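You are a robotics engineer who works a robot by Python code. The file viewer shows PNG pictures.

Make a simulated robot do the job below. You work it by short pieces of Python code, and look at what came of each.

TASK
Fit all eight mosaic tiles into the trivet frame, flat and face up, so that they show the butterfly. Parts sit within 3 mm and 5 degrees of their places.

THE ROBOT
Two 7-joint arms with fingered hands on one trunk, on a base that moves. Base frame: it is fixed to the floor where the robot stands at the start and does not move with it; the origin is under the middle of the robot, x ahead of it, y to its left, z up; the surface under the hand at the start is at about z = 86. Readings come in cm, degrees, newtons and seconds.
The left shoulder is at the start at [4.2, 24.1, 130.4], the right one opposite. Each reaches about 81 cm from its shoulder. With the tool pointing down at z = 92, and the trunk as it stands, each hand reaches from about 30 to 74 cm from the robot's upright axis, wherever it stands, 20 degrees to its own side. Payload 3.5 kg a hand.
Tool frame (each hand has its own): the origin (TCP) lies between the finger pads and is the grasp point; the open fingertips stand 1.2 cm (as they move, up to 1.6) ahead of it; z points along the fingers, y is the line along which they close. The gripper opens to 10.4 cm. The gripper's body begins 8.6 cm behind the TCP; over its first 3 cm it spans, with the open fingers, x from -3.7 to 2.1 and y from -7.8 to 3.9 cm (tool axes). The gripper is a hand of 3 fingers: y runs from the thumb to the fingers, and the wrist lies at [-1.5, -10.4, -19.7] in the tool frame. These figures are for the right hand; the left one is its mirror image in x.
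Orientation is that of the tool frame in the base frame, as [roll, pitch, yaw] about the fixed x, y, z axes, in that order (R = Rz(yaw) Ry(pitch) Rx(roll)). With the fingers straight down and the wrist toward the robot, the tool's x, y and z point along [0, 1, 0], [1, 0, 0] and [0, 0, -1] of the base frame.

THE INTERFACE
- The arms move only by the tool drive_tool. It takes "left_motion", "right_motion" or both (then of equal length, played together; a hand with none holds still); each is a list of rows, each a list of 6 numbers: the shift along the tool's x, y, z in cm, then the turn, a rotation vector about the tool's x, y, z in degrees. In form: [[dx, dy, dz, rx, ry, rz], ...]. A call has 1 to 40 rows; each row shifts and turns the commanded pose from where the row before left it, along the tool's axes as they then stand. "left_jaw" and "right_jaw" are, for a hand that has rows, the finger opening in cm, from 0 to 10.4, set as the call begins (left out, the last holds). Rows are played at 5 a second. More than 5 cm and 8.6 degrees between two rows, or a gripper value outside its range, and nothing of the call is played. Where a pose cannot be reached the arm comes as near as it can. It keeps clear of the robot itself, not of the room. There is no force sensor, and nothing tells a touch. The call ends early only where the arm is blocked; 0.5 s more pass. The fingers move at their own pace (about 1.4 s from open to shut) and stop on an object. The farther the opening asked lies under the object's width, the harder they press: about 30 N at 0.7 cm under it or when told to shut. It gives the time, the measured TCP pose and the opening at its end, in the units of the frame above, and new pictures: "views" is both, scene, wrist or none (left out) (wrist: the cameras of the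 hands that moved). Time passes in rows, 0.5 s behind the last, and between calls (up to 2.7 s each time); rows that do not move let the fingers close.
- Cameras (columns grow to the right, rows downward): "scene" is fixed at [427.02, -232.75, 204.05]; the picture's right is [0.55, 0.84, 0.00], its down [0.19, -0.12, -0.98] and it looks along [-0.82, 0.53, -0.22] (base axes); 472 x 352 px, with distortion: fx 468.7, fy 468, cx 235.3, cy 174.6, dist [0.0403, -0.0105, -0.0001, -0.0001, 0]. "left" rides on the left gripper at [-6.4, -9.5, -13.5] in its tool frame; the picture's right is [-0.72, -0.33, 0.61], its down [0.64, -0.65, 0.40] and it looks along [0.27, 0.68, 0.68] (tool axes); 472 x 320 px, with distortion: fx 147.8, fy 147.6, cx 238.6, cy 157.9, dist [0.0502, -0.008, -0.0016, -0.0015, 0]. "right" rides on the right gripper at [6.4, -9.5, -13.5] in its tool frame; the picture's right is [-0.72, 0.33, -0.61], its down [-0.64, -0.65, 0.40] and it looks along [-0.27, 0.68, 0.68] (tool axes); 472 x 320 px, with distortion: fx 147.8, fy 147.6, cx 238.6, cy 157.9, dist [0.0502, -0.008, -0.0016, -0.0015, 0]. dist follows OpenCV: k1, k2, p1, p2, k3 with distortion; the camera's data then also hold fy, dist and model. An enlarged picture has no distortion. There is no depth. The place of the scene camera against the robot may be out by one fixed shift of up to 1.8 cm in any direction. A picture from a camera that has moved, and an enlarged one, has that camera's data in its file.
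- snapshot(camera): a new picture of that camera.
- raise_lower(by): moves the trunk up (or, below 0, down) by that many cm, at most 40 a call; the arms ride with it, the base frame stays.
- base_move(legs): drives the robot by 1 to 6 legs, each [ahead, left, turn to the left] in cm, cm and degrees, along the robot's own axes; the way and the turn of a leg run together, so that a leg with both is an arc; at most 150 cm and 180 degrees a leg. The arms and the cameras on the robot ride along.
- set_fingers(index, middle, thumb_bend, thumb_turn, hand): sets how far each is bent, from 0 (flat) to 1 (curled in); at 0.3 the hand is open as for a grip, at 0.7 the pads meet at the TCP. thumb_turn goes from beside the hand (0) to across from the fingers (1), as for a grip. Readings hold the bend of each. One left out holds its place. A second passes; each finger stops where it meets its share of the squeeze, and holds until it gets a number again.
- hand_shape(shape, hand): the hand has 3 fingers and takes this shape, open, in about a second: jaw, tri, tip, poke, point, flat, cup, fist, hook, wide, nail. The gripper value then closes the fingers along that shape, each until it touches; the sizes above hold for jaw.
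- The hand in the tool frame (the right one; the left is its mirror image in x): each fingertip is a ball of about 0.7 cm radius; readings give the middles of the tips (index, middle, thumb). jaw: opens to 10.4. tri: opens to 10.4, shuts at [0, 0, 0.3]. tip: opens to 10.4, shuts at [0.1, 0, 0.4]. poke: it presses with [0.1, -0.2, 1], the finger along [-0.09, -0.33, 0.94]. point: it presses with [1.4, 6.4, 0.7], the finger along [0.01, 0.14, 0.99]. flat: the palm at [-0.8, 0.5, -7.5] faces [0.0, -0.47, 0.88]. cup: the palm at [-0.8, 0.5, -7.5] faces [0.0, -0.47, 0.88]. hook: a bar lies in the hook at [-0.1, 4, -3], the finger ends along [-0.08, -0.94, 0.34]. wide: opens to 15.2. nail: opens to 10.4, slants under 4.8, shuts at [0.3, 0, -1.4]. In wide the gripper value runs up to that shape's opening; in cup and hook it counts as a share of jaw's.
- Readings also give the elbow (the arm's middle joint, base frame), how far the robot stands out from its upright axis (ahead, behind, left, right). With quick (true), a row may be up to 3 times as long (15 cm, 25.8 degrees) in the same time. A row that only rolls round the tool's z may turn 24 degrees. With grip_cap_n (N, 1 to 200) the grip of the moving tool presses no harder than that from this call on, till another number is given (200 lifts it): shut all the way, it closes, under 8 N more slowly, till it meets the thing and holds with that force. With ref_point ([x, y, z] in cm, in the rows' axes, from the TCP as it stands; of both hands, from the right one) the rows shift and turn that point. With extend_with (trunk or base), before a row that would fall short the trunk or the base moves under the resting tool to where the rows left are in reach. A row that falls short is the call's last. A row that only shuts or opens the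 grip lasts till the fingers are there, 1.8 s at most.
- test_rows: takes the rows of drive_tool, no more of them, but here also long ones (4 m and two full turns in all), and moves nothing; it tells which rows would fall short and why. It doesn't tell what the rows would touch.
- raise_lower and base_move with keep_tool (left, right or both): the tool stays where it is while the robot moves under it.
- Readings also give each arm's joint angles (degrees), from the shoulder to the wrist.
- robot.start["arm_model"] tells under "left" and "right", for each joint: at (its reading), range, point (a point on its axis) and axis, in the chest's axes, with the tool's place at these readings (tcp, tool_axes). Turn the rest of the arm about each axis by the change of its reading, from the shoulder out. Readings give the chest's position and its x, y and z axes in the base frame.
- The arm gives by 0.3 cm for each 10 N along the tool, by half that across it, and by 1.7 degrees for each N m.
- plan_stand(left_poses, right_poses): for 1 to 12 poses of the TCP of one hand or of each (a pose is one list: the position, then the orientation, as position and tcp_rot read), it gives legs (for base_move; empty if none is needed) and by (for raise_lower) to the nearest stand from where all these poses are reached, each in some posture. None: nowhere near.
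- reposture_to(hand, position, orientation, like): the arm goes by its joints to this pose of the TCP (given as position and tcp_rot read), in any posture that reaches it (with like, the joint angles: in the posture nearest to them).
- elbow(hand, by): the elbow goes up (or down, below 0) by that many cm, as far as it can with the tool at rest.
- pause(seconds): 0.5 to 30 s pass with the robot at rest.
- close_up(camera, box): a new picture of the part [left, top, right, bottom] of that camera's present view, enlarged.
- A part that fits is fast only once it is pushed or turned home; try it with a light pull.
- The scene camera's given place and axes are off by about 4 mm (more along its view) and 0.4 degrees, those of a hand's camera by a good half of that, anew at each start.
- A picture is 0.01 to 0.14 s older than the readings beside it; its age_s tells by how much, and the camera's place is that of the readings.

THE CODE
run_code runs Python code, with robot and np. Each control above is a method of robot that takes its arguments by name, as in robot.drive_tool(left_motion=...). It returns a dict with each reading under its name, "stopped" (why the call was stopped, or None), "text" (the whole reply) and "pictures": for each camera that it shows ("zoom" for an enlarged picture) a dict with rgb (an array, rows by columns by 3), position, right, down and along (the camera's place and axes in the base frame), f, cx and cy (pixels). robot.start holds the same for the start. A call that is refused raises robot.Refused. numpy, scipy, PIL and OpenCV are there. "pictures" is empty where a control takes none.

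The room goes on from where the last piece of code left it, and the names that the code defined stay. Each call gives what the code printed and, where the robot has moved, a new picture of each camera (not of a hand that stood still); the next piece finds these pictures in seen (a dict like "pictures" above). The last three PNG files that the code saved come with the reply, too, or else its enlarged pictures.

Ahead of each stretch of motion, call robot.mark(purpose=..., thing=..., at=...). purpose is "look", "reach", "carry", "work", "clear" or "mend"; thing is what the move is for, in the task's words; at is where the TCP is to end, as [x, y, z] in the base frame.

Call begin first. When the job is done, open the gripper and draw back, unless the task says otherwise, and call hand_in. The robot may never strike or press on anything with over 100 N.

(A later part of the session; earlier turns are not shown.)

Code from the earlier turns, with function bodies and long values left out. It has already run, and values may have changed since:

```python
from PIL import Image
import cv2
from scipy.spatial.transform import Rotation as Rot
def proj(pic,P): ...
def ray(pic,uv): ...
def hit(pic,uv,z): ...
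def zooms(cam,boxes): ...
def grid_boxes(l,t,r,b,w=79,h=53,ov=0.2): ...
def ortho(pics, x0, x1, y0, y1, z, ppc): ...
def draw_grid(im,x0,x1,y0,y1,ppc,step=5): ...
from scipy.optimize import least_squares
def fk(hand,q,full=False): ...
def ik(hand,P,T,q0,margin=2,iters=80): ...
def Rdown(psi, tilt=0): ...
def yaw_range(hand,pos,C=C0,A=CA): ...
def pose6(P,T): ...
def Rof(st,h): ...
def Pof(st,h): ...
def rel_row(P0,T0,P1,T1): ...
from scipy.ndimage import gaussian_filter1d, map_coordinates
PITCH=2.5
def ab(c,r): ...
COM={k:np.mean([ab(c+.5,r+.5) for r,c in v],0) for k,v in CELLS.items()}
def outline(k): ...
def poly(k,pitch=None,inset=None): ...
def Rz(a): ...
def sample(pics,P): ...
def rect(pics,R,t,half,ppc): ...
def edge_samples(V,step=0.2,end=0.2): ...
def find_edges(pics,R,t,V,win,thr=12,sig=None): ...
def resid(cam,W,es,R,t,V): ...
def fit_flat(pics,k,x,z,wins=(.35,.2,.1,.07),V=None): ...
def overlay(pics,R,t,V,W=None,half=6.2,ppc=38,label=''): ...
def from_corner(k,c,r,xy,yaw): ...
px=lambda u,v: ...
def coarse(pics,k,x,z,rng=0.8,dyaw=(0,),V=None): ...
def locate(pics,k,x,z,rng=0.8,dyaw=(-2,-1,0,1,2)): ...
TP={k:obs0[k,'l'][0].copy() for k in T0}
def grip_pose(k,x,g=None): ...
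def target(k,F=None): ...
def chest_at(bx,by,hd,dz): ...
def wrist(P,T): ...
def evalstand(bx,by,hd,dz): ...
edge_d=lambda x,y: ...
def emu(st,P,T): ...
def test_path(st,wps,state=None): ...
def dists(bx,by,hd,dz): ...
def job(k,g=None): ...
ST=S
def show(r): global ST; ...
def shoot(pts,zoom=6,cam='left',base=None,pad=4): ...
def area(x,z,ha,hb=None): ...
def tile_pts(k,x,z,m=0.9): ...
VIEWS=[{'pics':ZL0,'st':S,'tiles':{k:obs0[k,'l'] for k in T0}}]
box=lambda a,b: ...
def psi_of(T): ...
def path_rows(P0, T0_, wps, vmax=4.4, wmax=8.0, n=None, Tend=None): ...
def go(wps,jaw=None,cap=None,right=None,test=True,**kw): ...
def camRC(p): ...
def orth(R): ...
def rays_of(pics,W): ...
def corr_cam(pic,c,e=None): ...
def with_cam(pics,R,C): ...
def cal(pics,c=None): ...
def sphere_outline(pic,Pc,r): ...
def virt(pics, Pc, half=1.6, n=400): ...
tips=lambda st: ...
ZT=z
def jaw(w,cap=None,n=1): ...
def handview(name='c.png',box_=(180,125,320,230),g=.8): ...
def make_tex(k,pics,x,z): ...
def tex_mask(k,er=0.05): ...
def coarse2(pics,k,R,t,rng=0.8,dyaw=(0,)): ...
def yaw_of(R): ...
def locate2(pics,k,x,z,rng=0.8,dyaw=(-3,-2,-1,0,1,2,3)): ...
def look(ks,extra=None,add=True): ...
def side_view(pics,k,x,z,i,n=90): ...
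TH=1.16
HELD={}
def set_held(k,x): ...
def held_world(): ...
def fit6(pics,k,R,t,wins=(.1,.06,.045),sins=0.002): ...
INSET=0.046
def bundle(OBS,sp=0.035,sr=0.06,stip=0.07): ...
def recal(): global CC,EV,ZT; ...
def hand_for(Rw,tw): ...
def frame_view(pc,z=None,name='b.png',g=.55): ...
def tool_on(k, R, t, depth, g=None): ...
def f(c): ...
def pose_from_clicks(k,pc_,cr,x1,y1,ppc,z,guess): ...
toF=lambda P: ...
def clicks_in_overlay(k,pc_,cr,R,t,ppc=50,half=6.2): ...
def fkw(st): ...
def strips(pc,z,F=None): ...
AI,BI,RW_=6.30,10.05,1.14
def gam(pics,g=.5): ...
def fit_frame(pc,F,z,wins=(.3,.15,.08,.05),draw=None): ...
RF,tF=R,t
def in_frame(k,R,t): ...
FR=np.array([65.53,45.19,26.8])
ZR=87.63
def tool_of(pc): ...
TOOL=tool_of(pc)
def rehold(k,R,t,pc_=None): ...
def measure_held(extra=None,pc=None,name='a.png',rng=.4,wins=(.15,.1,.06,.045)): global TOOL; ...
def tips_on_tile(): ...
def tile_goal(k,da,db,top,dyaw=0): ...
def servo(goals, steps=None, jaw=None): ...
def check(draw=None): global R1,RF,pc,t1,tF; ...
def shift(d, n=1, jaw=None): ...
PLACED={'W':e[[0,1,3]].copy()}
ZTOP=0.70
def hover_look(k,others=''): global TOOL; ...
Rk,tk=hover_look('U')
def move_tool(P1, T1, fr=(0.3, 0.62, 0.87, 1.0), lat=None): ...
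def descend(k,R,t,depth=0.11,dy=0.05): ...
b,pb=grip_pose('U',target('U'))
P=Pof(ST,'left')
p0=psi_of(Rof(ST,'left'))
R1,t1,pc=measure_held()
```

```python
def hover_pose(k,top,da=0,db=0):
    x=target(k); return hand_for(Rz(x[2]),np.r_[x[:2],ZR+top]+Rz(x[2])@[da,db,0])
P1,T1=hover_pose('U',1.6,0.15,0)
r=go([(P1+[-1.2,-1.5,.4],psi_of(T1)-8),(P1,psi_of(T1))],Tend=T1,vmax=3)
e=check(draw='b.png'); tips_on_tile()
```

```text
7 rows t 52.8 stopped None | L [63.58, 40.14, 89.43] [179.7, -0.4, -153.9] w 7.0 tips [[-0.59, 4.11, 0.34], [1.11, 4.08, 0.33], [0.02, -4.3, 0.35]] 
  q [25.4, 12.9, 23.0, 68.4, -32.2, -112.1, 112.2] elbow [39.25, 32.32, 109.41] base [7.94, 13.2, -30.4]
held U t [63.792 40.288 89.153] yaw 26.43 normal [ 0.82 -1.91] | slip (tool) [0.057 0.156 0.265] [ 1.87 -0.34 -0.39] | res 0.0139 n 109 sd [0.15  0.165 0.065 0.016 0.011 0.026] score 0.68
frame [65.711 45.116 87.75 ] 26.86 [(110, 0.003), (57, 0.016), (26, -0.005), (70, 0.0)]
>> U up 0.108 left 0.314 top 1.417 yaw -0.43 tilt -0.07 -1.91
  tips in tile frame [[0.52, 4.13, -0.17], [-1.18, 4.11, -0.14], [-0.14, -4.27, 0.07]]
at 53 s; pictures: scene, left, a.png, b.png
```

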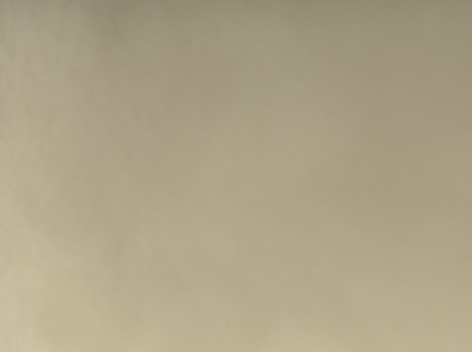

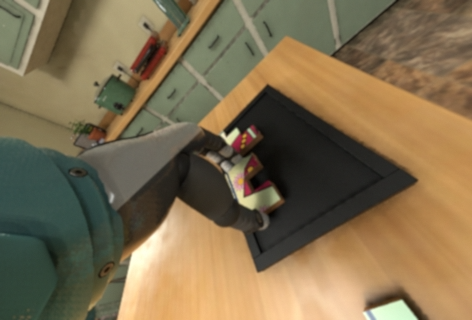

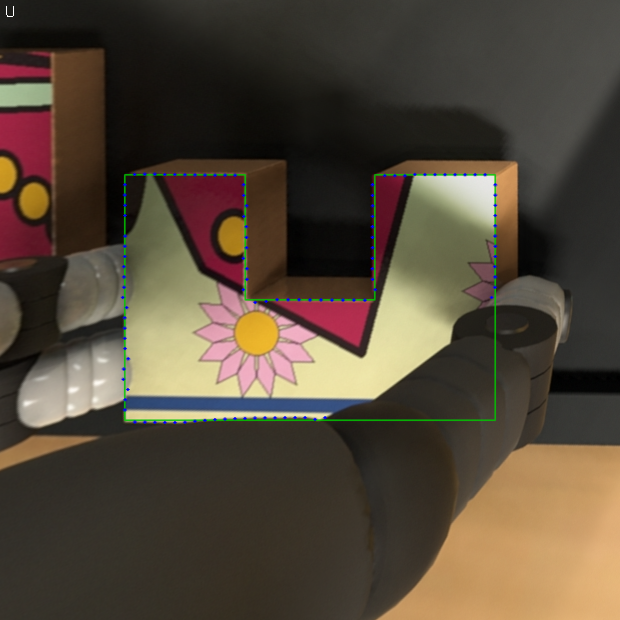

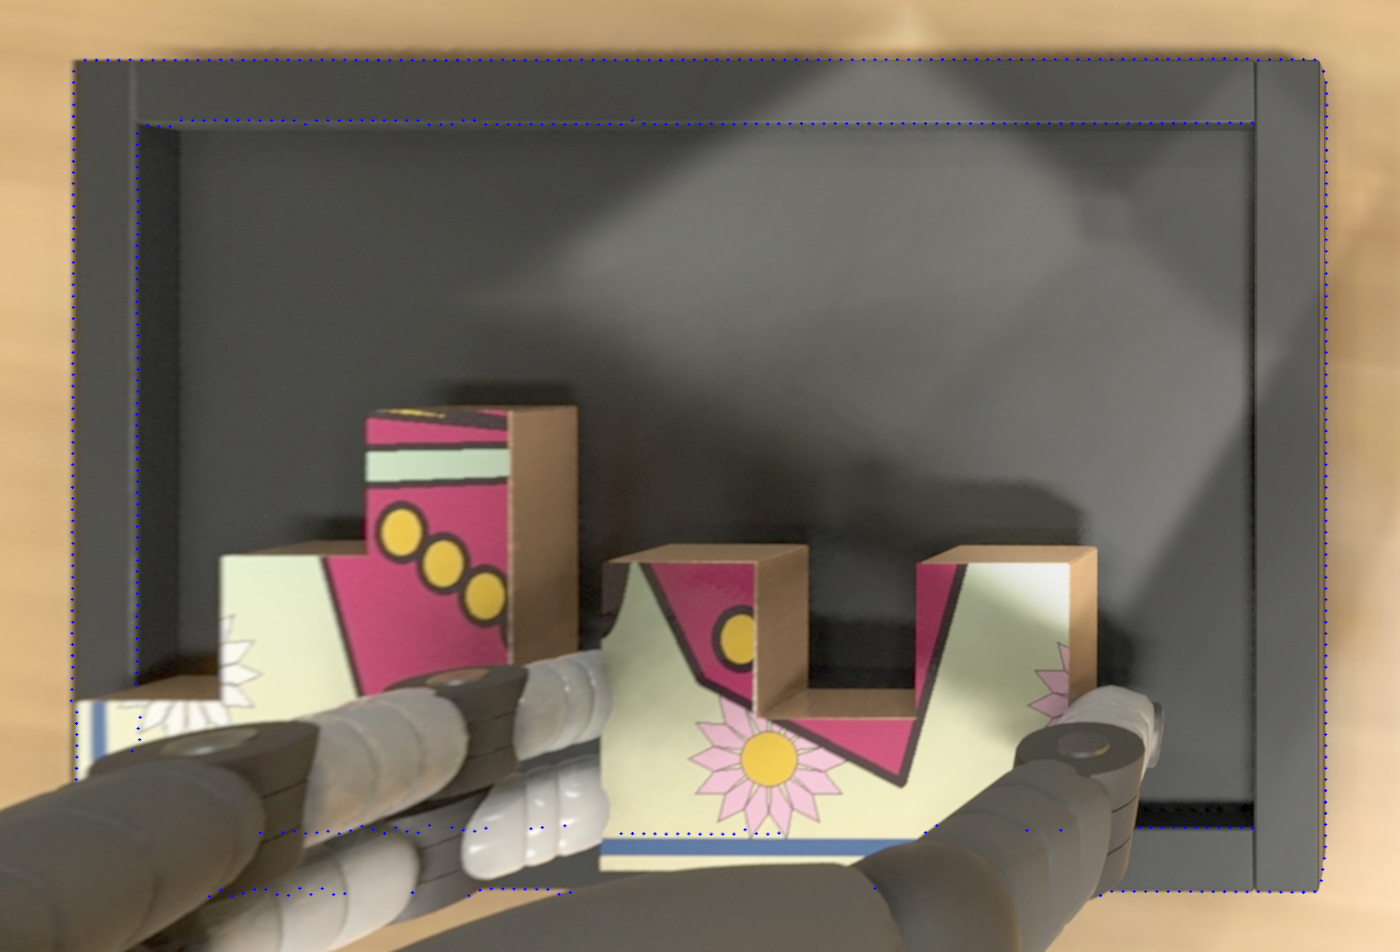

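```python
from matplotlib.path import Path as MPath
```

```text
Traceback (most recent call last):
  File "code58", line 2, in <module>
    from matplotlib.path import Path as MPath
ModuleNotFoundError: No module named 'matplotlib'
at 53 s; pictures: none, as the robot has not moved
```

```python
MS=5
def to_mask_px(pic,P):
    R,C=camRC(pic); D=(np.asarray(P)-C)@R; return np.stack([D[...,0]/D[...,2]*147.8+238.6,D[...,1]/D[...,2]*147.8+157.9],-1)*MS
def fillm(m,pts): cv2.fillPoly(m,[np.round(np.asarray(pts)).astype(np.int32)],1)
BASEM=np.zeros((320*MS,472*MS),np.uint8)
fillm(BASEM,np.array([(0,130),(78,146),(150,128),(197,119),(222,130),(248,152),(236,165),(222,168),(226,190),(222,222),(205,216),(178,203),(128,255),(115,290),(92,320),(0,320)])*MS)
HM=np.zeros_like(BASEM)
def masked(pic,P,m):
    uv=np.round(np.nan_to_num(to_mask_px(pic,P),nan=0)).astype(int); uv[:,0]=np.clip(uv[:,0],0,m.shape[1]-1); uv[:,1]=np.clip(uv[:,1],0,m.shape[0]-1)
    return m[uv[:,1],uv[:,0]]>0
def tip_discs(m,pc_,r=0.85):
    P,T=tool_of(pc_)
    for t in np.array(ST['left_fingertips']):
        for dz,rr in ((0,r),(-.8,r)):
            Pc=P+T@(t+[0,np.sign(t[1])*.25*(dz<0),dz]); u=to_mask_px(pc_[0],Pc); cv2.circle(m,(int(u[0]),int(u[1])),int(rr/np.linalg.norm(Pc-pc_[0]['position'])*147.8*MS),1,-1)
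def make_mask(pc_):
    # hand outline from a picture over the wooden table
    global HM
    l,t,r,b=170,120,300,262
    Z=cal(zooms('left',grid_boxes(l-4,t-4,r+4,b+4,95,64,.15))); R,C=camRC(Z[0])
    U,V=np.meshgrid(np.arange(l*MS,r*MS)/MS,np.arange(t*MS,b*MS)/MS)
    im=sample(Z,C+R[:,2]+((U-238.6)/147.8)[...,None]*R[:,0]+((V-157.9)/147.8)[...,None]*R[:,1])[0]
    im=cv2.GaussianBlur(im.astype(np.float32),(0,0),1.5); mx=im.max(2); sat=(mx-im.min(2))/np.maximum(mx,1)
    g=((sat<.33)&(mx<135)).astype(np.uint8); g=cv2.morphologyEx(g,cv2.MORPH_CLOSE,np.ones((3,3))); g=cv2.morphologyEx(g,cv2.MORPH_OPEN,cv2.getStructuringElement(2,(25,25)))
    n,lab,stt,_=cv2.connectedComponentsWithStats(g); g=(lab==1+stt[1:,4].argmax()).astype(np.uint8)
    HM=np.zeros_like(BASEM); HM[t*MS:b*MS,l*MS:r*MS]=cv2.dilate(g,cv2.getStructuringElement(2,(11,11)))
def hand_mask(pc_):
    m=HM.copy(); tip_discs(m,pc_); return m
def tile_hull(m,pic,k,R,t,grow=.12):
    V=poly(k,inset=-grow); top=to_mask_px(pic,t+np.c_[V,np.zeros(len(V))]@R.T); bot=to_mask_px(pic,t+np.c_[V,np.full(len(V),-TH)]@R.T)
    fillm(m,top); fillm(m,bot)
    for i in range(len(V)): fillm(m,[top[i-1],top[i],bot[i],bot[i-1]])
def fit6(pics,k,R,t,wins=(.1,.06,.045),sins=0.002,mask=None,flat=None):
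    cam=pics[0]['position']; ins=INSET
    for w in wins:
        es,W=find_edges(pics,R,t,poly(k,inset=ins),w); s=min(w/5,.012)
        if mask is not None: ok=~masked(pics[0],W,mask); es,W=es[ok],W[ok]
        def un(y): return Rot.from_rotvec(y[:3],degrees=True).as_matrix()@R,t+y[3:6]
        def f(y):
            R2,t2=un(y); r=resid(cam,W,es,R2,t2,poly(k,inset=y[6]))/s
            pr=y[:2]*.1 if flat is None else np.r_[np.degrees(R2[:2,2]-flat[0][:2])/.02,((t2-flat[1])@flat[0])/flat[2]]
            return np.r_[np.sign(r)*np.sqrt(np.log1p(r*r))*s/.012,(y[6]-INSET)/sins,pr]
        r=least_squares(f,np.r_[np.zeros(6),ins],x_scale=[1,1,1,.1,.1,.1,.01]); R,t=un(r.x); ins=r.x[6]
    J=r.jac; sd=np.sqrt(np.diag(np.linalg.pinv(J.T@J)))
    return R,t,es,W,np.median(np.abs(resid(cam,W,es,R,t,poly(k,inset=ins)))),sd,ins
def measure_held(extra=None,pc=None,name='a.png',rng=.4,wins=(.15,.1,.06,.045)):
    global TOOL
    k=HELD['k']; R,t=held_world()
    if pc is None: pc=cal(shoot(np.vstack([tile_pts(k,np.r_[t[:2],yaw_of(R)],t[2])]+([extra] if extra is not None else []))))
    P,T=TOOL=tool_of(pc); R,t=T@HELD['R'],P+T@HELD['t']; m=hand_mask(pc)
    sc,R1,t1=coarse2(pc,k,R,t,rng,(-2,-1,0,1,2))
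    cands=[fit6(pc,k,R1,t1,wins=wins,mask=m),fit6(pc,k,R,t,wins=(.06,.05,.045),mask=m)]
    def good(c): return (np.abs(resid(pc[0]['position'],c[3],c[2],c[0],c[1],poly(k,inset=c[6])))<.012).sum()
    best=max(cands,key=good); R1,t1,es,W,res,sd,ins=best
    print('held',k,'t',t1.round(3),'yaw',round(yaw_of(R1),2),'normal',np.degrees(R1[:2,2]).round(2),'| slip (tool)',(T.T@(t1-t)).round(3),Rot.from_matrix(R.T@R1).as_rotvec(degrees=True).round(2),'| res',round(res,4),'n',good(best),len(es),'sd',sd[:6].round(3),'score',round(sc,2))
    HELD.update(R=T.T@R1,t=T.T@(t1-P))
    if name: Image.fromarray(overlay(pc,R1,t1,poly(k),W,ppc=50,label=k)).save(name)
    return R1,t1,pc
def placed_pose(k,R,t):
    e=PLACED[k]; return R@Rz(e[2]),t+R@np.r_[COM[k]*PITCH+e[:2],ZTOP]
def find_seams(pg,R,t,win):
    out=[];Ws=[]; s=np.arange(-win-.08,win+.0801,.01)
    for sa in (-1,1):
        for sb in (-1,1):
            for a in np.arange(6.5,7.31,.16):
                Q=np.stack([np.full((3,len(s)),sa*a)+np.array([-.05,0,.05])[:,None],np.tile(sb*(BI+s),(3,1))],-1)
                c,v=sample(pg,t+Q@R[:,:2].T); g=gaussian_filter1d(c.mean((0,2)),2.5,order=2)*100; j=8+g[8:-8].argmax()
                if v.all() and g[j]>25 and g[j]>=max(g[j-1],g[j+1]) and c.mean((0,2))[j]<min(c.mean((0,2))[[j-8,j+8]])-4:
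                    out.append((1 if sb>0 else 3,0,0,0,0,sb)); Ws.append(t+R@[sa*a,sb*(BI+s[j]),0])
    return np.array(out).reshape(-1,6),np.array(Ws).reshape(-1,3)
def fit_frame(pc,F,z,wins=(.3,.15,.08,.05),draw=None,held=None):
    R=Rz(F[2]); t=np.r_[F[:2],z]; cam=pc[0]['position']; pg=gam(pc)
    Vs=[box(AI+RW_-.006,BI+RW_-.006),box(AI,BI),box(AI,BI)]
    m0=hand_mask(pc)|BASEM
    if held is not None: tile_hull(m0,pc[0],*held)
    for w in wins:
        m=m0.copy()
        for k in PLACED: tile_hull(m,pc[0],k,*placed_pose(k,R,t),grow=.1+w)
        obs=[find_edges(pg,R,t,V,w,thr=th,sig=2.5) for V,th in zip(Vs[:2],(14,7))]+[find_seams(pg,R,t,w)]
        cl=R.T@(cam-t)
        for i,(es,W) in enumerate(obs):
            if len(es)==0: continue
            d=es[:,4:6]@cl[:2]-np.abs(es[:,4:6])@np.abs(Vs[i][0])
            ok=~masked(pc[0],W,m)&([(d<0)|(d>7),(d<-5),np.ones(len(d),bool)][i]); obs[i]=(es[ok],W[ok])
        s=max(w/5,.02)
        def un(y): return Rot.from_rotvec(y[:3],degrees=True).as_matrix()@R,t+y[3:6]
        def f(y):
            R2,t2=un(y); o=[]
            for (es,W),V,wt in zip(obs,Vs,(.4,.25,1.0)):
                r=resid(cam,W,es,R2,t2,V)/s; o.append(np.sign(r)*np.sqrt(np.log1p(r*r))*wt)
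            return np.r_[np.concatenate(o),np.degrees(R2[:2,2])/.1,(t2[2]-z)/.12]
        r=least_squares(f,np.zeros(6),x_scale=[1,1,1,.1,.1,.1]); R,t=un(r.x)
    rs=[resid(cam,W,es,R,t,V) for (es,W),V in zip(obs,Vs)]
    info=[[ (int((es[:,0]==i).sum()),round(float(np.median(r_[es[:,0]==i])),3)) if (es[:,0]==i).any() else None for i in range(4)] for r_,(es,W) in zip(rs,obs)]
    info.append(np.sqrt(np.diag(np.linalg.pinv(r.jac.T@r.jac))).round(3))
    if draw:
        im=overlay(pc,R,t,[],np.vstack([o[1] for o in obs]),half=(8.5,12.5),ppc=56); Image.fromarray((255*(im/255.)**.6).astype(np.uint8)).save(draw)
    return R,t,info
def measure_placed(pc,held=None,update=False):
    out={}
    for k in PLACED:
        m=hand_mask(pc)|BASEM
        if held is not None:
            if held[0]==k: continue
            tile_hull(m,pc[0],*held)
        R,t=placed_pose(k,RF,tF)
        R2,t2,es,W,res,sd,ins=fit6(pc,k,R,t,wins=(.1,.06,.04),mask=m,flat=(RF[:,2],t,.004))
        e=in_frame(k,R2,t2); out[k]=e
        print('   placed',k,'up %.3f left %.3f yaw %.2f'%tuple(e[[0,1,3]]),'was',PLACED[k].round(3),'n',len(es),'res',round(res,3),'sd',sd[2:5].round(3))
    return out
def check(draw='b.png',pc_=None):
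    global RF,tF,R1,t1,pc,MP
    R1,t1,pc=measure_held(area(FR,ZR,8.5,12.5),pc=pc_); h=(HELD['k'],R1,t1); RF,tF,info=fit_frame(pc,FR,ZR,draw=draw,held=h)
    print('frame',tF.round(3),yaw_of(RF).round(2),np.degrees(RF[:2,2]).round(2),info); MP=measure_placed(pc,h); e=in_frame(HELD['k'],R1,t1)
    print('>>',HELD['k'],'up %.3f left %.3f top %.3f yaw %.2f tilt %.2f %.2f'%tuple(e)); return e
HM=np.zeros_like(BASEM)
pts=np.array([(0,452),(80,430),(130,417),(250,411),(328,405),(372,393),(415,357),(450,320),(486,300),(506,272),(562,272),(578,310),(560,350),(546,440),(466,524),(404,620),(0,620)])
fillm(HM,to_mask_px(pc[0],t1+np.c_[6.2-pts[:,1]/50,6.2-pts[:,0]/50]@R1[:,:2].T))
rehold('U',R1,t1,pc); e=check(pc_=pc); tips_on_tile()
```

```text
held U t [63.806 40.276 89.179] yaw 26.46 normal [ 0.78 -1.71] | slip (tool) [-0.007 -0.016 -0.026] [-0.2   0.06  0.03] | res 0.0059 n 44 71 sd [0.176 0.216 0.077 0.017 0.013 0.028] score 0.66
frame [65.661 45.251 87.706] 26.82 [-0.01  0.03] [[(110, -0.0), (56, 0.004), (17, 0.002), None], [None, (48, -0.028), (10, -0.004), None], [None, None, None, (12, -0.0)], array([0.039, 0.062, 0.033, 0.005, 0.007, 0.009])]
   placed W up 0.014 left 0.043 yaw 0.08 was [-0.015  0.094 -0.096] n 57 res 0.004 sd [0.095 0.005 0.006]
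>> U up 0.099 left 0.148 top 1.471 yaw -0.36 tilt -0.08 -1.90
  tips in tile frame [[0.51, 4.15, -0.18], [-1.19, 4.13, -0.16], [-0.15, -4.26, 0.03]]
at 53 s; pictures: a.png, b.png
```

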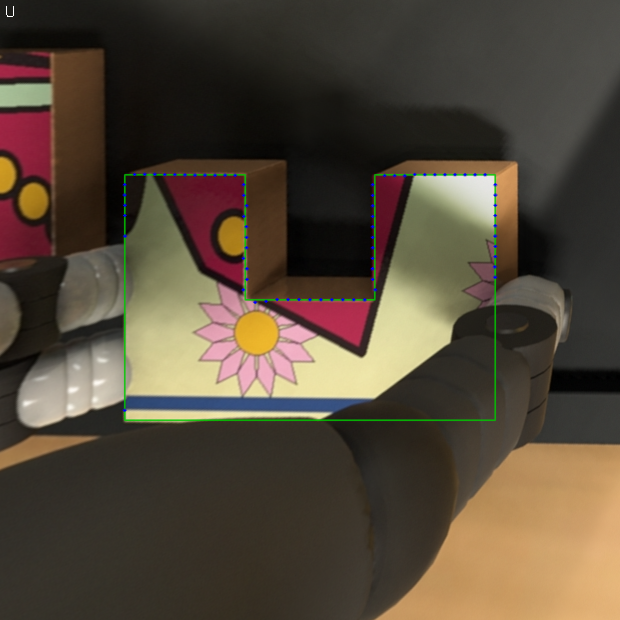

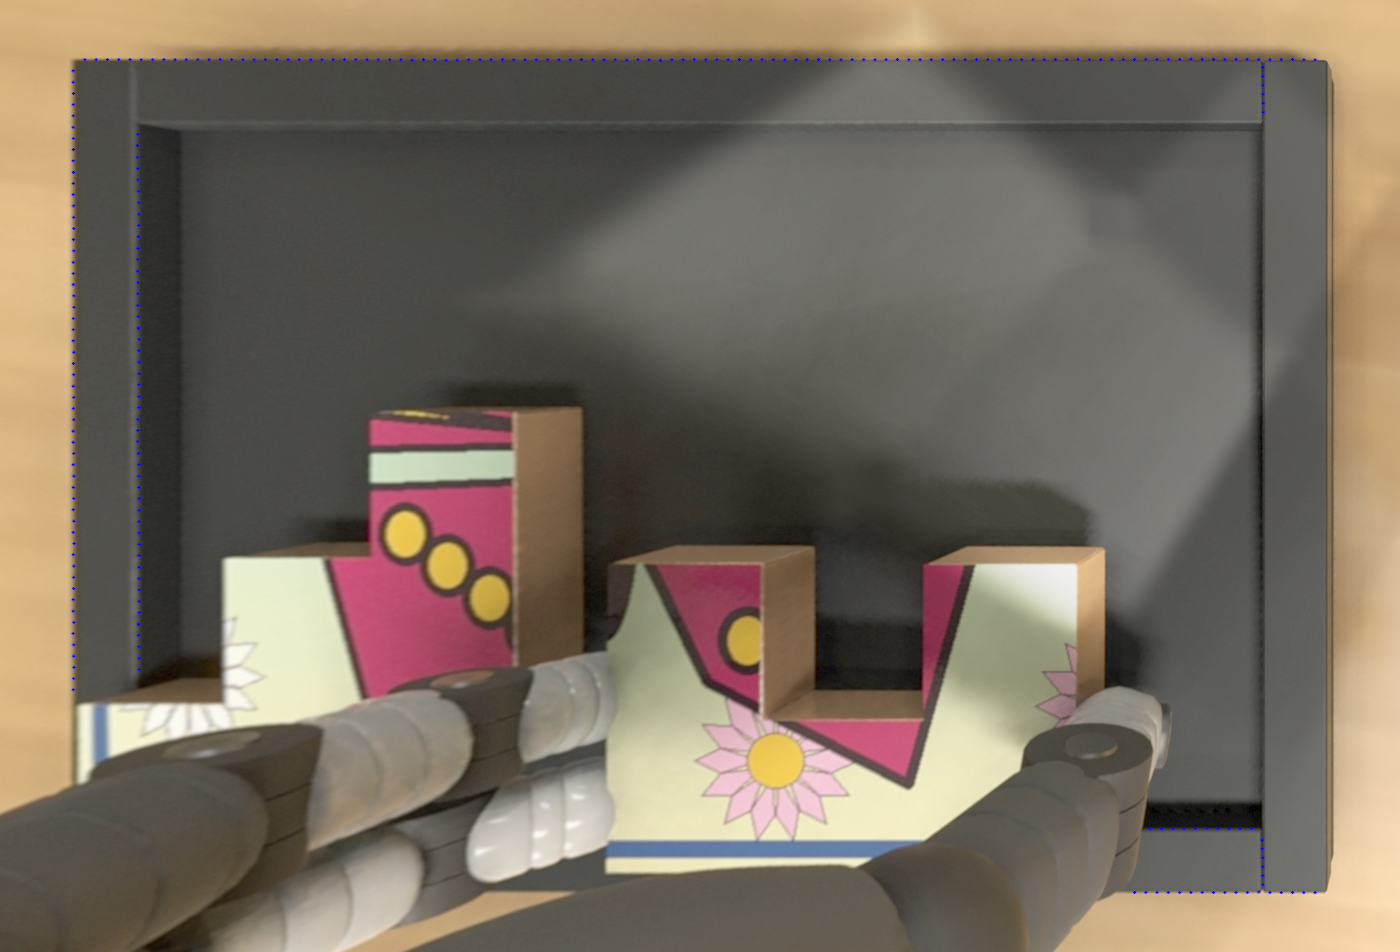

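```python
REF={}; SP=np.arange(-.12,.1201,.01)
def profiles(pics,R,t,p,n,s):
    d=np.stack([-n[:,1],n[:,0]],1); prof=0; ok=True
    for o in (-.025,.025):
        c,v=sample(pics,t+(p[:,None]+d[:,None]*o+n[:,None]*s[None,:,None])@R[:,:2].T); prof=prof+c/2; ok=ok&v.all(1)
    return gaussian_filter1d(prof,2.0,axis=1,order=1,mode='nearest'),ok
def add_ref(k,pics,R,t,grey=True,step=.16,reset=False):
    ppc=50; im=rect(pics,R,t,6.5,ppc); f=cv2.GaussianBlur(im.astype(np.float32),(0,0),1.3)
    m=np.zeros(im.shape[:2],np.uint8); V=poly(k,inset=INSET+.16); fillm(m,np.stack([(6.5-V[:,1])*ppc,(6.5-V[:,0])*ppc],1))
    if grey:
        mx=f.max(2); sat=(mx-f.min(2))/np.maximum(mx,1); g=((sat<.36)&(mx<150)).astype(np.uint8)
        g=cv2.morphologyEx(cv2.morphologyEx(g,cv2.MORPH_CLOSE,np.ones((3,3))),cv2.MORPH_OPEN,cv2.getStructuringElement(2,(31,31)))
        m[cv2.dilate(g,cv2.getStructuringElement(2,(25,25)))>0]=0
    gx=cv2.Sobel(f,cv2.CV_32F,1,0)/8; gy=cv2.Sobel(f,cv2.CV_32F,0,1)/8
    Jxx,Jyy,Jxy=[cv2.GaussianBlur(a.sum(2),(0,0),1.5) for a in (gx*gx,gy*gy,gx*gy)]
    mag=np.sqrt((gx*gx+gy*gy).sum(2)); coh=np.sqrt((Jxx-Jyy)**2+4*Jxy**2)/(Jxx+Jyy+1e-6); ang=.5*np.arctan2(2*Jxy,Jxx-Jyy)
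    sc=mag*(m>0)*(coh>.8); pts=[]; rad=int(step*ppc)
    while True:
        i,j=np.unravel_index(sc.argmax(),sc.shape)
        if sc[i,j]<9 or len(pts)>420: break
        pts.append((i,j)); cv2.circle(sc,(int(j),int(i)),rad,0,-1)
    I,J=np.array(pts).T; p=np.stack([6.5-(I+.5)/ppc,6.5-(J+.5)/ppc],1); n=-np.stack([np.sin(ang[I,J]),np.cos(ang[I,J])],1)
    g,ok=profiles(pics,R,t,p,n,SP); g=g*np.hanning(len(SP)+4)[2:-2][None,:,None]
    new=(p[ok],n[ok],g[ok])
    REF[k]=new if (k not in REF or reset) else tuple(np.concatenate([a,b]) for a,b in zip(REF[k],new)); return ok.sum()
def find_print(pics,k,R,t,win):
    if k not in REF: return np.zeros((0,2)),np.zeros((0,2)),np.zeros((0,3))
    p,n,g0=REF[k]; nw=int(round(win/.01)); s=np.arange(-12-nw,12+nw+1)*.01
    g,ok=profiles(pics,R,t,p,n,s); h=np.hanning(len(SP)+4)[2:-2][None,:,None]
    cc=np.stack([(g[:,i:i+len(SP)]*h*g0).sum((1,2))/np.sqrt(((g[:,i:i+len(SP)]*h)**2).sum((1,2))*(g0**2).sum((1,2))+1e-6) for i in range(2*nw+1)],1)
    j=np.clip(cc.argmax(1),1,2*nw-1); a=np.arange(len(j)); c0,c1,c2=cc[a,j-1],cc[a,j],cc[a,j+1]; den=c0-2*c1+c2
    ok&=(c1>.8)&(c1>=c0)&(c1>=c2)&(np.abs(g).max((1,2))>.8); off=(j-nw+np.where(den<0,.5*(c0-c2)/np.minimum(den,-1e-9),0))*.01
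    return p[ok],n[ok],(t+(p+n*off[:,None])@R[:,:2].T)[ok]
def plane_pts(cam,W,R,t):
    D=W-cam; lam=((t-cam)@R[:,2])/(D@R[:,2]); return (cam+D*lam[:,None]-t)@R[:,:2]
def fit6(pics,k,R,t,wins=(.1,.06,.045),sins=0.002,mask=None,flat=None,use_print=True):
    global LASTFIT
    cam=pics[0]['position']; ins=INSET
    for w in wins:
        es,W=find_edges(pics,R,t,poly(k,inset=ins),w); s=min(w/5,.012) if w<.12 else .025
        p,n,Wp=find_print(pics,k if use_print else '',R,t,w)
        if mask is not None:
            ok=~masked(pics[0],W,mask); es,W=es[ok],W[ok]; ok=~masked(pics[0],Wp,mask); p,n,Wp=p[ok],n[ok],Wp[ok]
        def un(y): return Rot.from_rotvec(y[:3],degrees=True).as_matrix()@R,t+y[3:6]
        def rr(R2,t2,ins): return resid(cam,W,es,R2,t2,poly(k,inset=ins)),((plane_pts(cam,Wp,R2,t2)-p)*n).sum(1)
        def f(y):
            R2,t2=un(y); r=np.concatenate(rr(R2,t2,y[6]))/s
            pr=y[:2]*.1 if flat is None else np.r_[np.degrees(R2[:2,2]-flat[0][:2])/.02,((t2-flat[1])@flat[0])/flat[2]]
            return np.r_[np.sign(r)*np.sqrt(np.log1p(r*r))*s/.012,(y[6]-INSET)/sins,pr]
        r=least_squares(f,np.r_[np.zeros(6),ins],x_scale=[1,1,1,.1,.1,.1,.01]); R,t=un(r.x); ins=r.x[6]
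    J=r.jac; sd=np.sqrt(np.diag(np.linalg.pinv(J.T@J))); r1,r2=rr(R,t,ins)
    LASTFIT=(int((np.abs(r1)<.012).sum()),len(r1),int((np.abs(r2)<.012).sum()),len(r2))
    return R,t,es,W,np.median(np.abs(np.r_[r1,r2])),sd,ins
def measure_held(extra=None,pc=None,name='a.png',rng=.4,wins=(.15,.1,.06,.045)):
    global TOOL
    k=HELD['k']; R,t=held_world()
    if pc is None: pc=cal(shoot(np.vstack([tile_pts(k,np.r_[t[:2],yaw_of(R)],t[2])]+([extra] if extra is not None else []))))
    P,T=TOOL=tool_of(pc); R,t=T@HELD['R'],P+T@HELD['t']; m=hand_mask(pc)
    sc,R1,t1=coarse2(pc,k,R,t,rng,(-2,-1,0,1,2)); cands=[]
    for R_,t_,w_ in ((R1,t1,wins),(R,t,(.08,.06,.045))):
        c=fit6(pc,k,R_,t_,wins=w_,mask=m); cands.append((LASTFIT[0]+LASTFIT[2],LASTFIT,c))
    _,lf,(R1,t1,es,W,res,sd,ins)=max(cands,key=lambda a:a[0])
    print('held',k,'t',t1.round(3),'yaw',round(yaw_of(R1),2),'normal',np.degrees(R1[:2,2]).round(2),'| slip (tool)',(T.T@(t1-t)).round(3),Rot.from_matrix(R.T@R1).as_rotvec(degrees=True).round(2),'| res',round(res,4),lf,'sd',sd[:6].round(3),'score',round(sc,2))
    HELD.update(R=T.T@R1,t=T.T@(t1-P))
    if name: Image.fromarray(overlay(pc,R1,t1,poly(k),W,ppc=50,label=k)).save(name)
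    return R1,t1,pc
print(add_ref('U',cal(VIEWS[-1]['pics']),Rk,tk))
pW=cal(VIEWS[3]['pics']); Rq,tq=fit6(pW,'W',Rz(TP['W'][2]),np.r_[TP['W'][:2],ZT],wins=(.2,.1,.06,.045))[:2]; print(tq,LASTFIT,add_ref('W',pW,Rq,tq))
e=check(pc_=pc); tips_on_tile()
```

```text
258
[34.78928636 34.98031752 87.29206075] (91, 127, 0, 0) 200
held U t [63.891 40.2   89.357] yaw 26.52 normal [ 0.07 -0.58] | slip (tool) [-0.041 -0.105 -0.179] [-1.32 -0.12  0.07] | res 0.0015 (26, 71, 215, 215) sd [0.073 0.087 0.039 0.01  0.006 0.014] score 0.67
frame [65.661 45.251 87.706] 26.82 [-0.01  0.03] [[(110, -0.0), (56, 0.004), (17, 0.002), None], [None, (48, -0.028), (10, -0.004), None], [None, None, None, (12, -0.0)], array([0.039, 0.062, 0.033, 0.005, 0.007, 0.009])]
   placed W up -0.000 left 0.033 yaw -0.29 was [-0.015  0.094 -0.096] n 57 res 0.009 sd [0.094 0.004 0.006]
>> U up 0.140 left 0.041 top 1.649 yaw -0.30 tilt -0.19 -0.58
  tips in tile frame [[0.47, 4.25, -0.27], [-1.23, 4.24, -0.24], [-0.2, -4.15, -0.25]]
at 53 s; pictures: a.png, b.png
```

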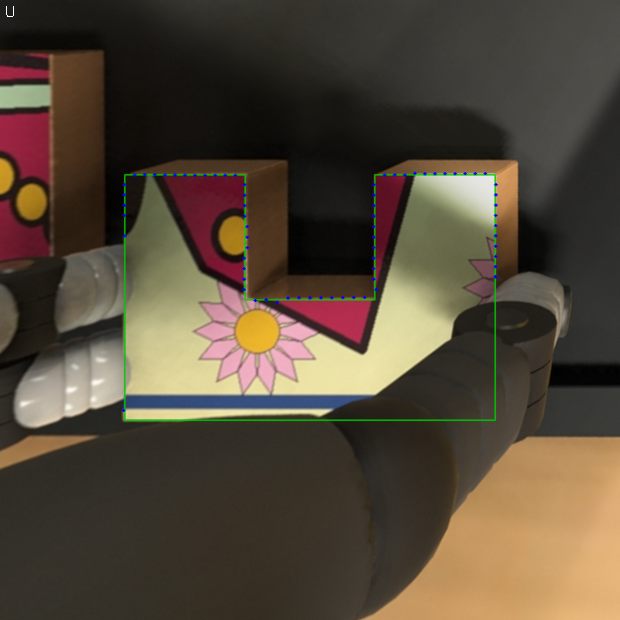

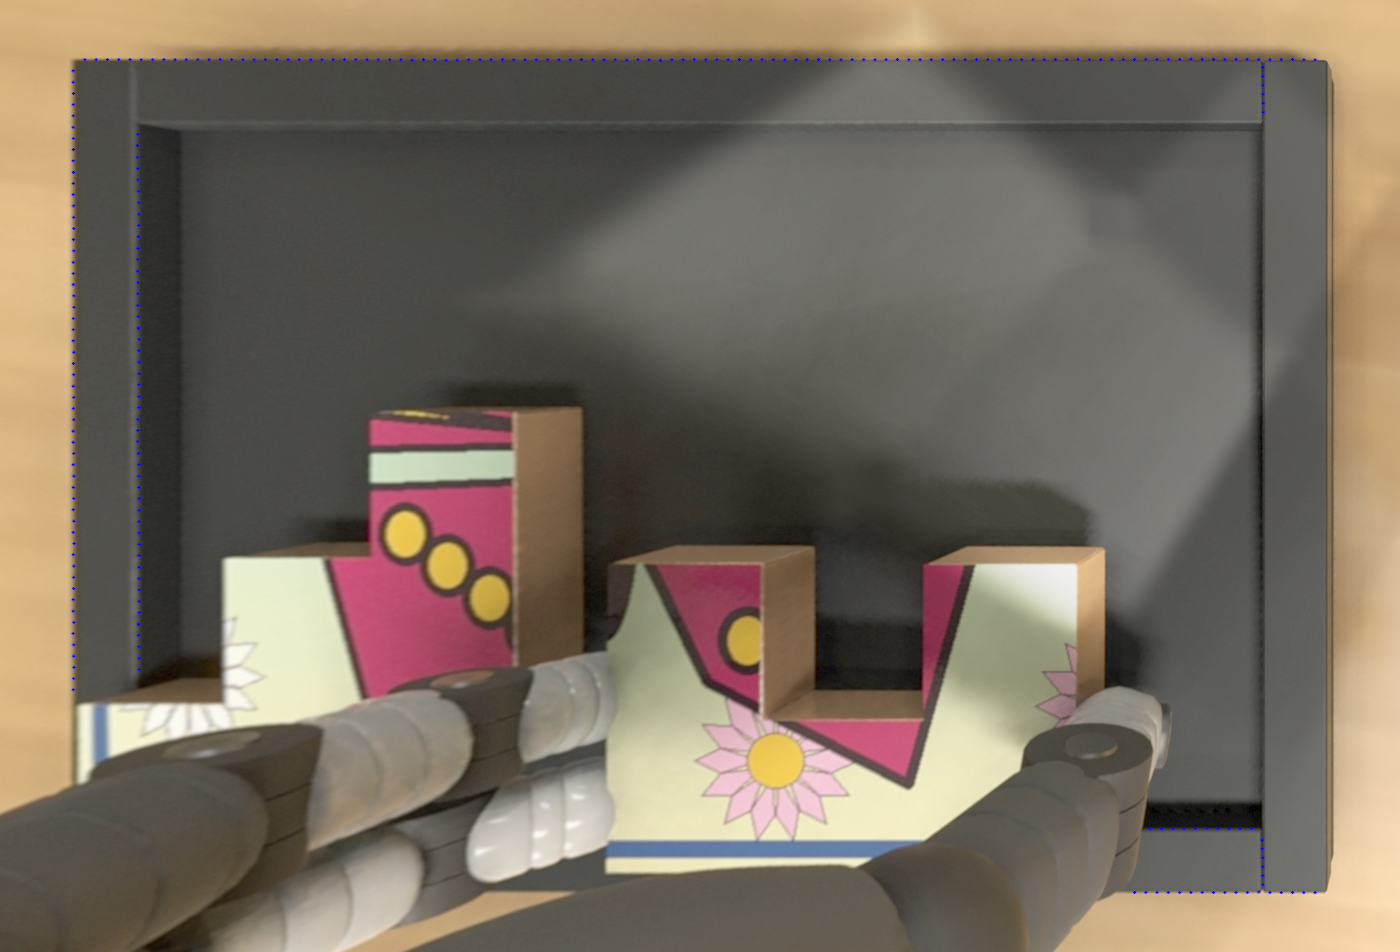

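```python
ZTOP=0.67; PLACED['W']=np.array([-0.01,0.075,-0.1])
servo([tile_goal('U',.06,0,1.3),tile_goal('U',.0,0,.76)],steps=[1,2])
e=check(); tips_on_tile()
```

```text
3 rows [ 0.13 -0.04  0.89  0.59  0.19 -0.29] t 53.6 stopped None | L [63.61, 40.03, 88.52] [-179.7, -0.6, -153.5] w 7.0 tips [[-0.59, 4.11, 0.34], [1.11, 4.08, 0.33], [0.02, -4.3, 0.35]] 
  q [25.4, 12.6, 23.6, 66.8, -31.6, -110.5, 113.1] elbow [39.17, 32.09, 109.7] base [7.94, 13.2, -30.4]
held U t [63.753 40.17  88.318] yaw 26.99 normal [-0.07  0.1 ] | slip (tool) [-0.005  0.003  0.004] [ 0.02 -0.    0.18] | res 0.0015 (24, 67, 216, 216) sd [0.074 0.086 0.039 0.01  0.006 0.014] score 0.68
frame [65.593 45.295 87.576] 26.71 [-0.03  0.05] [[(110, -0.001), (56, 0.003), (17, 0.002), None], [None, (48, -0.029), (8, -0.005), None], [None, None, None, (12, -0.0)], array([0.038, 0.06 , 0.033, 0.005, 0.007, 0.009])]
   placed W up -0.011 left 0.058 yaw -0.19 was [-0.01   0.075 -0.1  ] n 64 res 0.008 sd [0.063 0.004 0.005]
>> U up 0.052 left -0.003 top 0.739 yaw 0.28 tilt -0.01 0.07
  tips in tile frame [[0.48, 4.25, -0.26], [-1.22, 4.24, -0.24], [-0.21, -4.15, -0.25]]
at 54 s; pictures: scene, left, a.png, b.png
```

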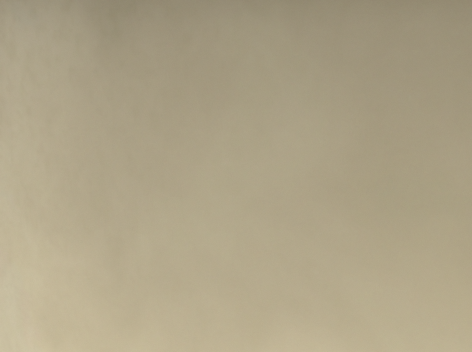

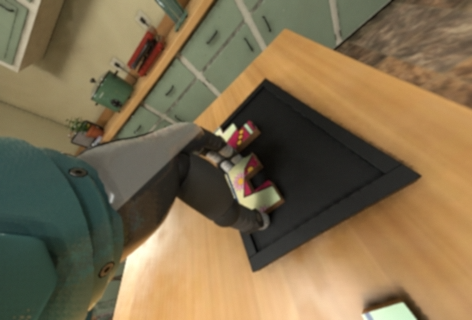

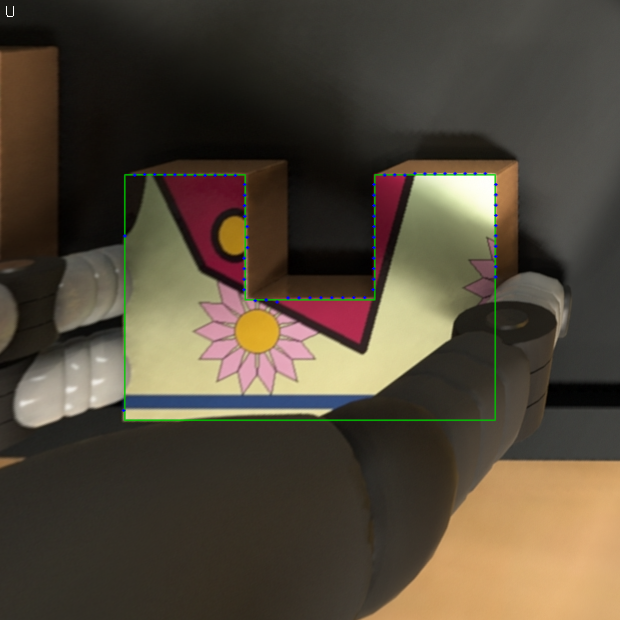

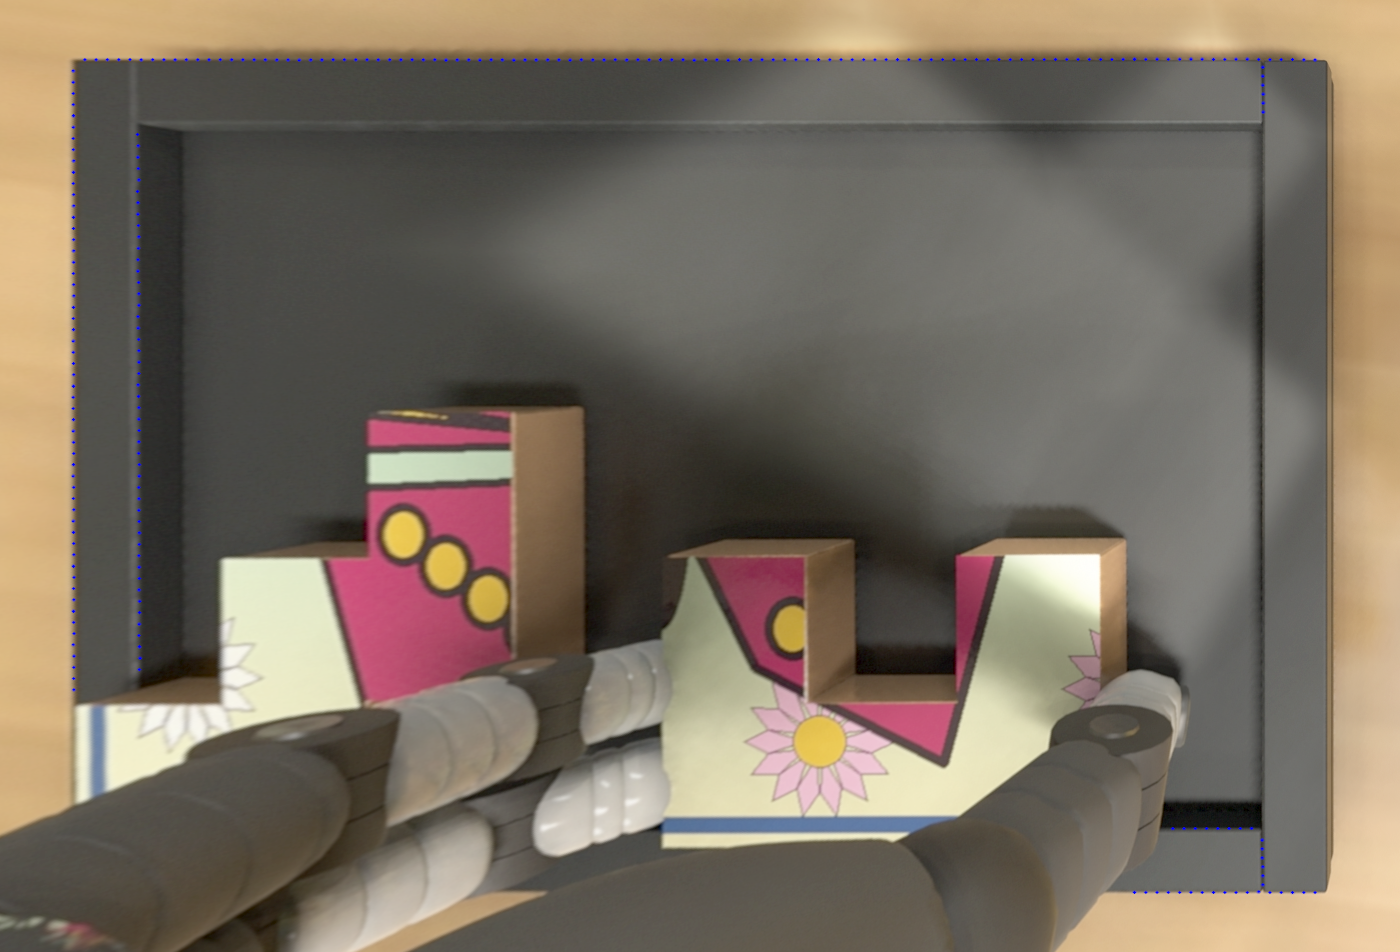

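```python
servo([tile_goal('U',-.04,0,.68)],steps=[1])
e=check()
if abs(e[0])<.07 and abs(e[1])<.06 and abs(e[3])<.5:
    robot.mark(purpose='clear',thing='mosaic tile (U-shaped, bottom edge)',at=[float(v) for v in Pof(ST,'left')])
    jaw(8.0); e=check(); tips_on_tile()
```

```text
1 rows [ 0.09  0.    0.06 -0.08  0.02  0.28] t 54.3 stopped None | L [63.41, 39.94, 88.44] [-179.7, -0.5, -154.0] w 6.98 tips [[-0.58, 4.14, 0.45], [1.11, 4.08, 0.33], [-0.09, -4.29, 0.33]] 
  q [25.2, 12.5, 23.5, 67.1, -31.6, -110.3, 112.9] elbow [38.83, 32.0, 109.33] base [7.94, 13.2, -30.4]
held U t [63.728 39.944 88.212] yaw 27.79 normal [ 0.08 -0.05] | slip (tool) [-0.044  0.005 -0.002] [ 0.15 -0.06  1.23] | res 0.0013 (29, 72, 220, 222) sd [0.07  0.083 0.037 0.01  0.006 0.013] score 0.68
frame [65.59  45.133 87.555] 26.76 [0.06 0.06] [[(110, -0.002), (56, 0.003), (16, 0.001), None], [None, (48, -0.029), (8, -0.006), None], [None, None, None, (12, -0.0)], array([0.038, 0.061, 0.033, 0.005, 0.007, 0.009])]
   placed W up -0.009 left 0.060 yaw -0.19 was [-0.01   0.075 -0.1  ] n 64 res 0.008 sd [0.06  0.004 0.005]
>> U up -0.000 left -0.046 top 0.650 yaw 1.03 tilt -0.03 -0.10
at 54 s; pictures: scene, a.png, b.png
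```

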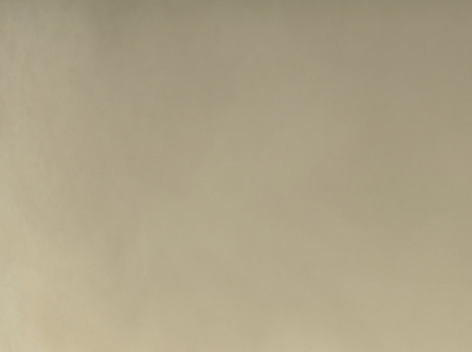

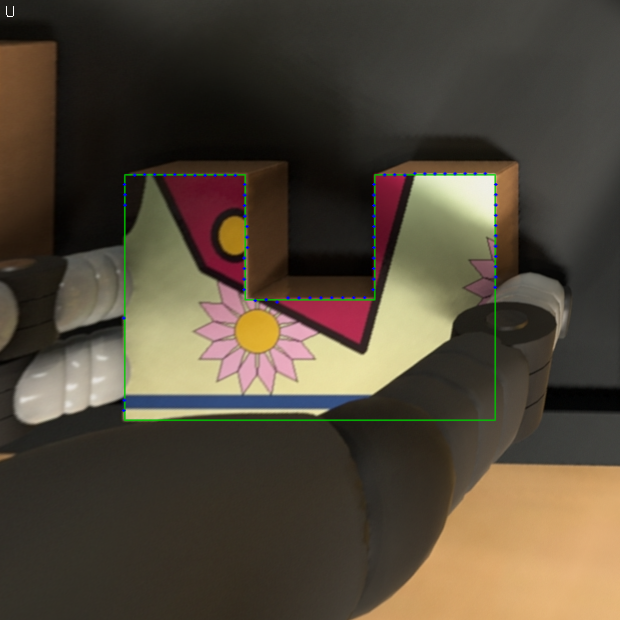

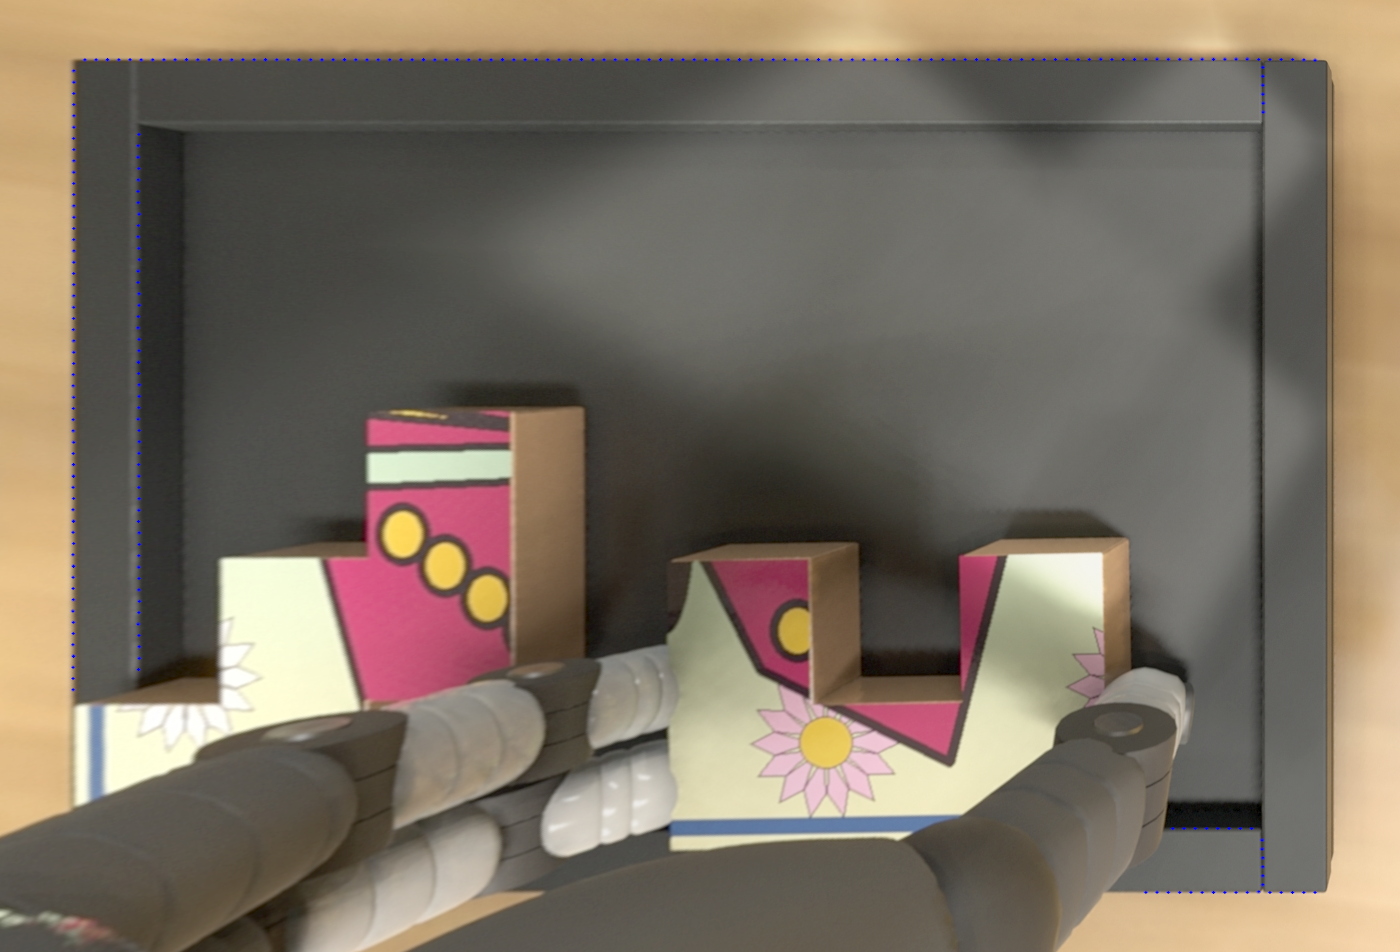

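```python
shift([0,0,.11]); e=check(); tips_on_tile()
```

```text
t 54.9 stopped None | L [63.45, 40.0, 88.53] [-179.7, -0.5, -154.0] w 6.98 tips [[-0.58, 4.14, 0.45], [1.11, 4.08, 0.33], [-0.09, -4.29, 0.33]] 
  q [25.2, 12.6, 23.5, 67.3, -31.6, -110.5, 112.7] elbow [38.83, 32.0, 109.33] base [7.94, 13.2, -30.4]
held U t [63.786 40.091 88.476] yaw 27.17 normal [0.46 0.29] | slip (tool) [ 0.022 -0.007 -0.004] [-0.05  0.57 -0.73] | res 0.0015 (19, 67, 217, 217) sd [0.074 0.087 0.039 0.01  0.006 0.014] score 0.69
frame [65.613 45.253 87.711] 26.87 [0.03 0.05] [[(110, -0.001), (56, 0.003), (16, 0.001), None], [None, (48, -0.03), (8, -0.006), None], [None, None, None, (12, 0.001)], array([0.038, 0.06 , 0.033, 0.005, 0.007, 0.009])]
   placed W up -0.014 left 0.061 yaw -0.16 was [-0.01   0.075 -0.1  ] n 62 res 0.008 sd [0.06  0.004 0.005]
>> U up 0.036 left -0.029 top 0.759 yaw 0.30 tilt 0.50 0.03
  tips in tile frame [[0.49, 4.28, -0.38], [-1.2, 4.25, -0.26], [-0.16, -4.14, -0.23]]
at 55 s; pictures: scene, a.png, b.png
```

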